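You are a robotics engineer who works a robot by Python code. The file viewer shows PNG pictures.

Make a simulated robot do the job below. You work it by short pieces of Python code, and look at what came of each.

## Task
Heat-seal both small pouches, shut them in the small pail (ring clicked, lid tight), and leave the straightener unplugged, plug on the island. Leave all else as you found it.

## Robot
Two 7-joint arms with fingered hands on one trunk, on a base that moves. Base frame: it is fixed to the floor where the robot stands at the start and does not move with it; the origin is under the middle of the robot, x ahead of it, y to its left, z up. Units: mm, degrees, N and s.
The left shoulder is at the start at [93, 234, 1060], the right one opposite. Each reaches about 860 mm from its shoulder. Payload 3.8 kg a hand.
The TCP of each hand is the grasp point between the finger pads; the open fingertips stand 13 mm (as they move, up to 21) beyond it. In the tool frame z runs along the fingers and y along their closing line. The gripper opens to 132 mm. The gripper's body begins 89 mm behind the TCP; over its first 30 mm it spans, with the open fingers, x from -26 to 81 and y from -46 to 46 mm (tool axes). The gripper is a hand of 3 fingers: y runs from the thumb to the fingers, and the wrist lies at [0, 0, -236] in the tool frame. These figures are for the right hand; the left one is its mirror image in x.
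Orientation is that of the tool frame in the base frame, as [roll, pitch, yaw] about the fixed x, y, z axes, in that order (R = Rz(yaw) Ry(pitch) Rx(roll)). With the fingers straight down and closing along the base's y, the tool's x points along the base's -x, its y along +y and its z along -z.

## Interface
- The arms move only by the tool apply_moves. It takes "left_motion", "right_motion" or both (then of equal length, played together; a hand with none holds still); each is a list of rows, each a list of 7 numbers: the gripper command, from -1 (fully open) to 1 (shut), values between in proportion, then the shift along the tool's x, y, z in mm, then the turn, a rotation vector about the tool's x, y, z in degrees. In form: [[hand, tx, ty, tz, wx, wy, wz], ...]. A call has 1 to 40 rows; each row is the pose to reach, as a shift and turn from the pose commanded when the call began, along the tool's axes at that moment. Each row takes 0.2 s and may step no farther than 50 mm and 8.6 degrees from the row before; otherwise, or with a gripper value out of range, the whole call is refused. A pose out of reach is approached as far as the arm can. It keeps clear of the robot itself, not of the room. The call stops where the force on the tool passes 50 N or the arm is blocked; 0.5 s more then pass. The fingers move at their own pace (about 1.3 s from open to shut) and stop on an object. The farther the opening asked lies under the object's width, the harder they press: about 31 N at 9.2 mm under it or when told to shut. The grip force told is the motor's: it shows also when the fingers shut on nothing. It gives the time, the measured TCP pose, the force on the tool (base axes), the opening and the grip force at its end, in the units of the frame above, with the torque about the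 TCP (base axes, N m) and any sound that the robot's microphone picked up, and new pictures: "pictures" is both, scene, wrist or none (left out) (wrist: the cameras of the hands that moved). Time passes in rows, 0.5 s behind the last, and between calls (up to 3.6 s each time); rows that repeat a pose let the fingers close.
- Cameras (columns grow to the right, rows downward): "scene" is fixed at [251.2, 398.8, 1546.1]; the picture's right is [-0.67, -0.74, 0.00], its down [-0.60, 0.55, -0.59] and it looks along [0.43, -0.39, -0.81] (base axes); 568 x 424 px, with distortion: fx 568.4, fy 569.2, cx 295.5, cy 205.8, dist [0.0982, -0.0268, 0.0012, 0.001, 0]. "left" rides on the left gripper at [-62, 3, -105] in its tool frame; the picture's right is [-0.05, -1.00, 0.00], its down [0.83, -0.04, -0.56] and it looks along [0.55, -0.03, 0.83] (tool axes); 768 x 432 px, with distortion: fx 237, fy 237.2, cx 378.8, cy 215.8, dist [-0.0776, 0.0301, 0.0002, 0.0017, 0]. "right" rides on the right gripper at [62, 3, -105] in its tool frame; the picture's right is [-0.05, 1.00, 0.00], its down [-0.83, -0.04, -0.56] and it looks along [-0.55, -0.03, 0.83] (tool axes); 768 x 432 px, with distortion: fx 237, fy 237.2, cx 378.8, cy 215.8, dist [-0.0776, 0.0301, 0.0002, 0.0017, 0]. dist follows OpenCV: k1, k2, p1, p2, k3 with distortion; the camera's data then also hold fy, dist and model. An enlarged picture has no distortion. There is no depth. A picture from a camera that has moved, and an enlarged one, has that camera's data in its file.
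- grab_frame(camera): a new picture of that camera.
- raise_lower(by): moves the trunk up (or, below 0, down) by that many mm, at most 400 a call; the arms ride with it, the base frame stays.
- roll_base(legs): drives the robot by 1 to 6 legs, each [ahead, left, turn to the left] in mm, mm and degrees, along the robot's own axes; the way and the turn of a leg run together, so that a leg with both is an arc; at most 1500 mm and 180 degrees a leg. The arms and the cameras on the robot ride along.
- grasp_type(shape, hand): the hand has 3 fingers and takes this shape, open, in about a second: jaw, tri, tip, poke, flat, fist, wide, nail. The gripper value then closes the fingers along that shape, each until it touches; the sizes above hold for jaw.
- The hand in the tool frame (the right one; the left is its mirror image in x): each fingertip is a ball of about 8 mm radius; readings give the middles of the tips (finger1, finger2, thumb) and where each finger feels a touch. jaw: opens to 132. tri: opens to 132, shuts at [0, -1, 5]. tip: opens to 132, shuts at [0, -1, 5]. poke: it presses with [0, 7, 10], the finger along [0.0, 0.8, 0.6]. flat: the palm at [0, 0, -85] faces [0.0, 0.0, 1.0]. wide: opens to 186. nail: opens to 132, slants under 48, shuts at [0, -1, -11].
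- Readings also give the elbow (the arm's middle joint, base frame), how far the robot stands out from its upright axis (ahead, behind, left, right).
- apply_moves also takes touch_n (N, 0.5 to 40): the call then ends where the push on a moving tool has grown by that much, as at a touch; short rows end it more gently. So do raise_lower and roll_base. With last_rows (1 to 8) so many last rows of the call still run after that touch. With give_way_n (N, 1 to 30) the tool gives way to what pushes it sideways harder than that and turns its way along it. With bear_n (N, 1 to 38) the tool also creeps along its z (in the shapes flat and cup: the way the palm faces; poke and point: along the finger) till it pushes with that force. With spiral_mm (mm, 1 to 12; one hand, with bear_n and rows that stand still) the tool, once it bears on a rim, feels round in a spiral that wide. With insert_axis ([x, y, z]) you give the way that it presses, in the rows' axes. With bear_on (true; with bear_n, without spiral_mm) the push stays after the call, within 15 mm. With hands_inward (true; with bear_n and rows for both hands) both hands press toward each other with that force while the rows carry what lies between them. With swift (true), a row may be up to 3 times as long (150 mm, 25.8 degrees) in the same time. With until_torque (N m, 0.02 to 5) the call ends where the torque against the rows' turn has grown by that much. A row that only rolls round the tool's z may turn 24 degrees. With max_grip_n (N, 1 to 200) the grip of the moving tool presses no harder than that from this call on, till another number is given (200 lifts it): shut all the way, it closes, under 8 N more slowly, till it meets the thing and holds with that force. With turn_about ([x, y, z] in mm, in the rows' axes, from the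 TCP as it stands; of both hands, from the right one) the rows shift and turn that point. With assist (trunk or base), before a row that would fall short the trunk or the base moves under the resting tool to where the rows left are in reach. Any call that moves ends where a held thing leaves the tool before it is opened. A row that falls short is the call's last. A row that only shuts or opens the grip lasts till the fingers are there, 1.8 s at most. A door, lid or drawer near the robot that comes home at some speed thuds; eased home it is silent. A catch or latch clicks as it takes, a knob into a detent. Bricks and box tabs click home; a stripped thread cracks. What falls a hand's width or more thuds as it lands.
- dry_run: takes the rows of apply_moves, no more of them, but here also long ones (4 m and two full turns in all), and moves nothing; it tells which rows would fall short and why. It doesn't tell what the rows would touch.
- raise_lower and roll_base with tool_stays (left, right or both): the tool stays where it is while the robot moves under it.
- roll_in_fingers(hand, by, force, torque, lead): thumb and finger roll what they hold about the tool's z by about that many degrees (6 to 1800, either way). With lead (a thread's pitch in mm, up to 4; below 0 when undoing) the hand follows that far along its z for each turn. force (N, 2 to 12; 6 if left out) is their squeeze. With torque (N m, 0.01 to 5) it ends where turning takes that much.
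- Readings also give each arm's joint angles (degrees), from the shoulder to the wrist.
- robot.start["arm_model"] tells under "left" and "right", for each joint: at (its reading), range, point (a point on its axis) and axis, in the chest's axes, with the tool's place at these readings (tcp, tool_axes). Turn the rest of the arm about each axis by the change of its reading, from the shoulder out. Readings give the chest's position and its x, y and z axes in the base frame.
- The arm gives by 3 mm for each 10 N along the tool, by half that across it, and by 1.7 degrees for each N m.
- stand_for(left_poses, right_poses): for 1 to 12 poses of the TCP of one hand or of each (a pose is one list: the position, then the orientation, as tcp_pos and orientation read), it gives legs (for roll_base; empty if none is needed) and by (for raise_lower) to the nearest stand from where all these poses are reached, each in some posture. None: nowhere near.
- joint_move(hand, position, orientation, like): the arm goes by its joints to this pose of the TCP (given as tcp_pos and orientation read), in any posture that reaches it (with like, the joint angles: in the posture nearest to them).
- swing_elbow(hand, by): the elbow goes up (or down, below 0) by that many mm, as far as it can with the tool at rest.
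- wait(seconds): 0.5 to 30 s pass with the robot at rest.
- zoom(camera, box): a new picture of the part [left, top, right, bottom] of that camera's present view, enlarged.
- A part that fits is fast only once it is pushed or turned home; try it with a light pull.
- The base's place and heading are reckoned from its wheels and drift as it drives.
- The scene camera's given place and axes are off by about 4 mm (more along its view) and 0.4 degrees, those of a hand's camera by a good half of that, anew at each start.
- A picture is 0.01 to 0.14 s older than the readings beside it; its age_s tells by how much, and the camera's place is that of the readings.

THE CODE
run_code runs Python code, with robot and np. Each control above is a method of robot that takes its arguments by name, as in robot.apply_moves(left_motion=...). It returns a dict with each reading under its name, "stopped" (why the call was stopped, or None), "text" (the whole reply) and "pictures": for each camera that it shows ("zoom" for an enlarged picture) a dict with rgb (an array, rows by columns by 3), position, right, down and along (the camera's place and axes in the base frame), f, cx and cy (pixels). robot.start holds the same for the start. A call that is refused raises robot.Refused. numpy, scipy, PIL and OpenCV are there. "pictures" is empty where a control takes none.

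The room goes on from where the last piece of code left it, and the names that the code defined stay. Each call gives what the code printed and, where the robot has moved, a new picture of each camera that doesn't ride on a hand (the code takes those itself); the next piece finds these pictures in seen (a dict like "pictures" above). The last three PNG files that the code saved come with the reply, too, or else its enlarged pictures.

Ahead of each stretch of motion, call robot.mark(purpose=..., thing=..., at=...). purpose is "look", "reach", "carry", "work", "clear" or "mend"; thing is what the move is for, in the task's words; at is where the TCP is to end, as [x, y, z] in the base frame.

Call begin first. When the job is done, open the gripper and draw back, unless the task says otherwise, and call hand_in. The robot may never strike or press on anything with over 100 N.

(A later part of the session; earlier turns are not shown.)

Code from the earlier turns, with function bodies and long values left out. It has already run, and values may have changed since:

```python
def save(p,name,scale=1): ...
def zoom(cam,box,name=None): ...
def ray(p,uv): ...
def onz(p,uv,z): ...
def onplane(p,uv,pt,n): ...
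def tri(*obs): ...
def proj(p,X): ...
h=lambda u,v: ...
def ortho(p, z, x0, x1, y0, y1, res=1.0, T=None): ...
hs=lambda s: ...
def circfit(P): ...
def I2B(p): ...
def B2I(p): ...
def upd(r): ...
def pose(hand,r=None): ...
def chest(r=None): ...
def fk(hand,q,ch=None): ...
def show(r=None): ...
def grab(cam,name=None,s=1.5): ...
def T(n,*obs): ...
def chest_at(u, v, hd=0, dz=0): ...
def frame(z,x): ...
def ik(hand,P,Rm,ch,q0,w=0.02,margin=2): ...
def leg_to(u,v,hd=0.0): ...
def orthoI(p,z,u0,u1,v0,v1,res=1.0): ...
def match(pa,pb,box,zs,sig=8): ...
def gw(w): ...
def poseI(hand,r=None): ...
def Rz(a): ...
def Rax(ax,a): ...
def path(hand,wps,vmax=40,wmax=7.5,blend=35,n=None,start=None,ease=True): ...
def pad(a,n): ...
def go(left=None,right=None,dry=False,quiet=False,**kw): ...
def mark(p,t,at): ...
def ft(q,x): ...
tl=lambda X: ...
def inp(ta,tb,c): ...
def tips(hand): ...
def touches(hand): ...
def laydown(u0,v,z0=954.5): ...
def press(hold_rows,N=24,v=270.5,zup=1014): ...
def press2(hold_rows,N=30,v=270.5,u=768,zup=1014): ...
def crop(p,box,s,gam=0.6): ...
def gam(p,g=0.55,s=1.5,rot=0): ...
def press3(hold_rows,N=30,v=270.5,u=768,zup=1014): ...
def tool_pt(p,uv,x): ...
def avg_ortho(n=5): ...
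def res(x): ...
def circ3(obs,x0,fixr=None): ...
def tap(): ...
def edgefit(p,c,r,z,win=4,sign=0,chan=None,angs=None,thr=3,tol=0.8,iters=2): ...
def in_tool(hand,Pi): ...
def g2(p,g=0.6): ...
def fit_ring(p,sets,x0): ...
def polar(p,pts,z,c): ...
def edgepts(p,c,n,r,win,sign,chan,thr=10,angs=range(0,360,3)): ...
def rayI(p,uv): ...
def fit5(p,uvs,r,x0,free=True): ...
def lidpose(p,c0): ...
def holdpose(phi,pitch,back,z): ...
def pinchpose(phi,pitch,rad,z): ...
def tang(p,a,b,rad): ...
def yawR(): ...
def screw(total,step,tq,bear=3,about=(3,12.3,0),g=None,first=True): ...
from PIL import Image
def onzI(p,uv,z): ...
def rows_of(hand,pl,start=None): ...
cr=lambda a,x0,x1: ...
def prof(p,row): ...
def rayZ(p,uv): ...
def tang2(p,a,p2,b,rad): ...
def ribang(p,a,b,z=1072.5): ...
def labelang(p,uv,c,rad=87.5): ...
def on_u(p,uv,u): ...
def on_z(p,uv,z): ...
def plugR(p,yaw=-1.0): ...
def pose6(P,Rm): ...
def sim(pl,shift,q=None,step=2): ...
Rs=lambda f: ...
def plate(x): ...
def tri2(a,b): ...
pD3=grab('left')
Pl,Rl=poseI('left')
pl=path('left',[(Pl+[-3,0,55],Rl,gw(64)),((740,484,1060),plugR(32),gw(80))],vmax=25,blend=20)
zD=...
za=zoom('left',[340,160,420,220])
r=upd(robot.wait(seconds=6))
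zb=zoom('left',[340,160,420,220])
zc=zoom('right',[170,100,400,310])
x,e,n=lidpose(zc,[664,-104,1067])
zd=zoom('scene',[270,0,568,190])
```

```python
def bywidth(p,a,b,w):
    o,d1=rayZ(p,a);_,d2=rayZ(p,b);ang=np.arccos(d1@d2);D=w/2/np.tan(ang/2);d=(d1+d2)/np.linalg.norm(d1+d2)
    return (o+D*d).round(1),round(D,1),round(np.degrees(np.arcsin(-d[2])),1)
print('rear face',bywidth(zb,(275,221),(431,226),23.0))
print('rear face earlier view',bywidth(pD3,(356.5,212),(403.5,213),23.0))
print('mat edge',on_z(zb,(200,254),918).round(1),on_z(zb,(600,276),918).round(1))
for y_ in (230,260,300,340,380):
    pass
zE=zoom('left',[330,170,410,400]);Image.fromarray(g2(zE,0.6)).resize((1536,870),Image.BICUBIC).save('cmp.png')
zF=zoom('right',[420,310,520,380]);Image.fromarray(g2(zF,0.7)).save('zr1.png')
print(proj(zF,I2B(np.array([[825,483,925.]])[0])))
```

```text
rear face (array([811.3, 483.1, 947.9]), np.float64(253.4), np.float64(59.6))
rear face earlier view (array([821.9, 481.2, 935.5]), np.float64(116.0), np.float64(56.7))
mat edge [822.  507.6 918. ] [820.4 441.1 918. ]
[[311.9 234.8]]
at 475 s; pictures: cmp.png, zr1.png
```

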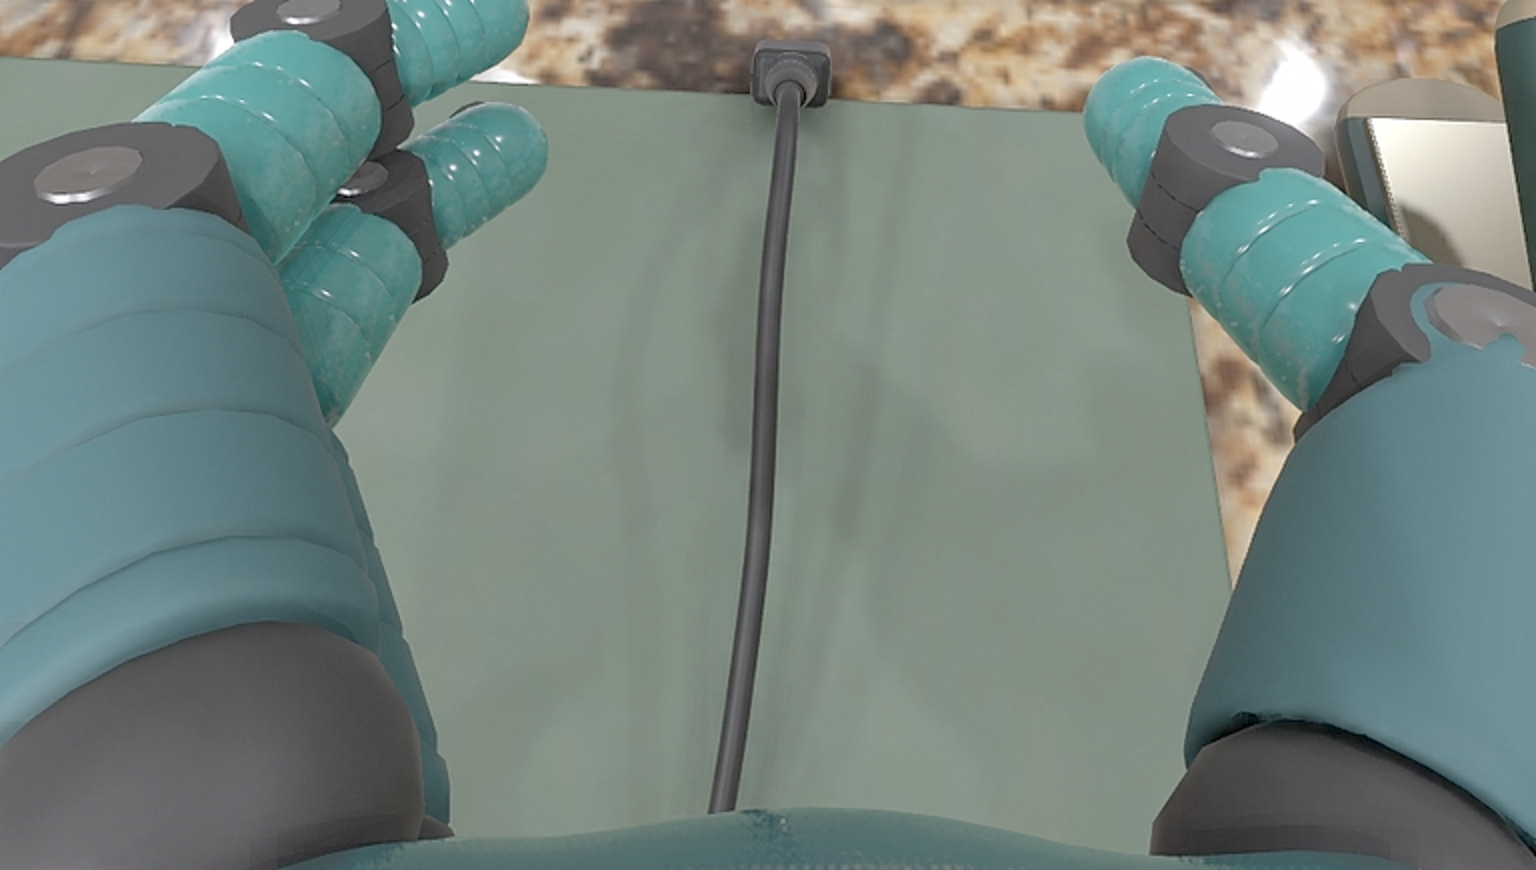

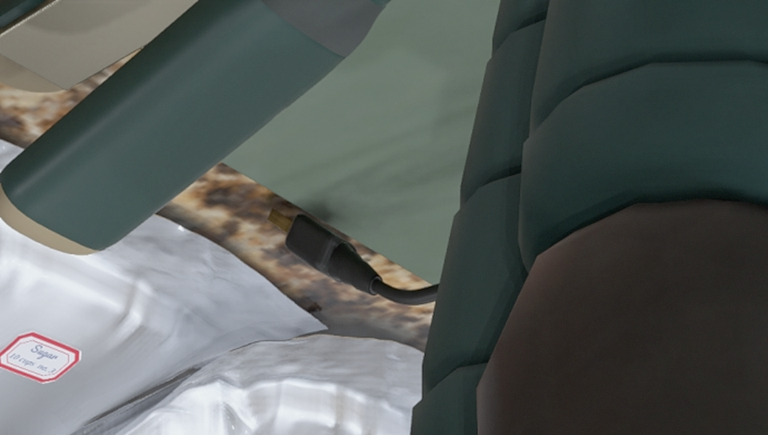

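```python
def on_v(p,uv,v):
    o,d=rayZ(p,uv);return (o+d*(v-o[1])/d[1]).round(1)
for nm,uv,v in [('prong tip',(270,216),477),('block front',(296,233),478),('block rear',(332,258),478),('relief end',(376,286),483),('cord',(435,293),484)]:
    print(nm,on_v(zF,uv,v))
print('mat back edge',on_z(zF,(226,160),918).round(1),on_z(zF,(430,281),918).round(1))
zG=zoom('right',[445,330,485,360]);Image.fromarray(g2(zG,0.55)).save('zr1.png')
```

```text
prong tip [841.1 477.  912.1]
block front [830.2 478.  923.8]
block rear [815.2 478.  940.5]
relief end [800.5 483.  956.2]
cord [774.7 484.  967.6]
mat back edge [816.7 411.6 918. ] [821.3 578.2 918. ]
at 475 s; pictures: zr1.png
```

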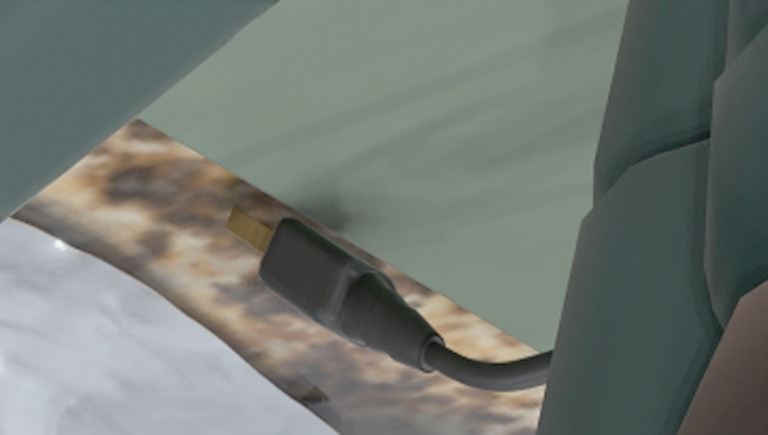

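Request:
hand_in()

```text
Handed in.
```

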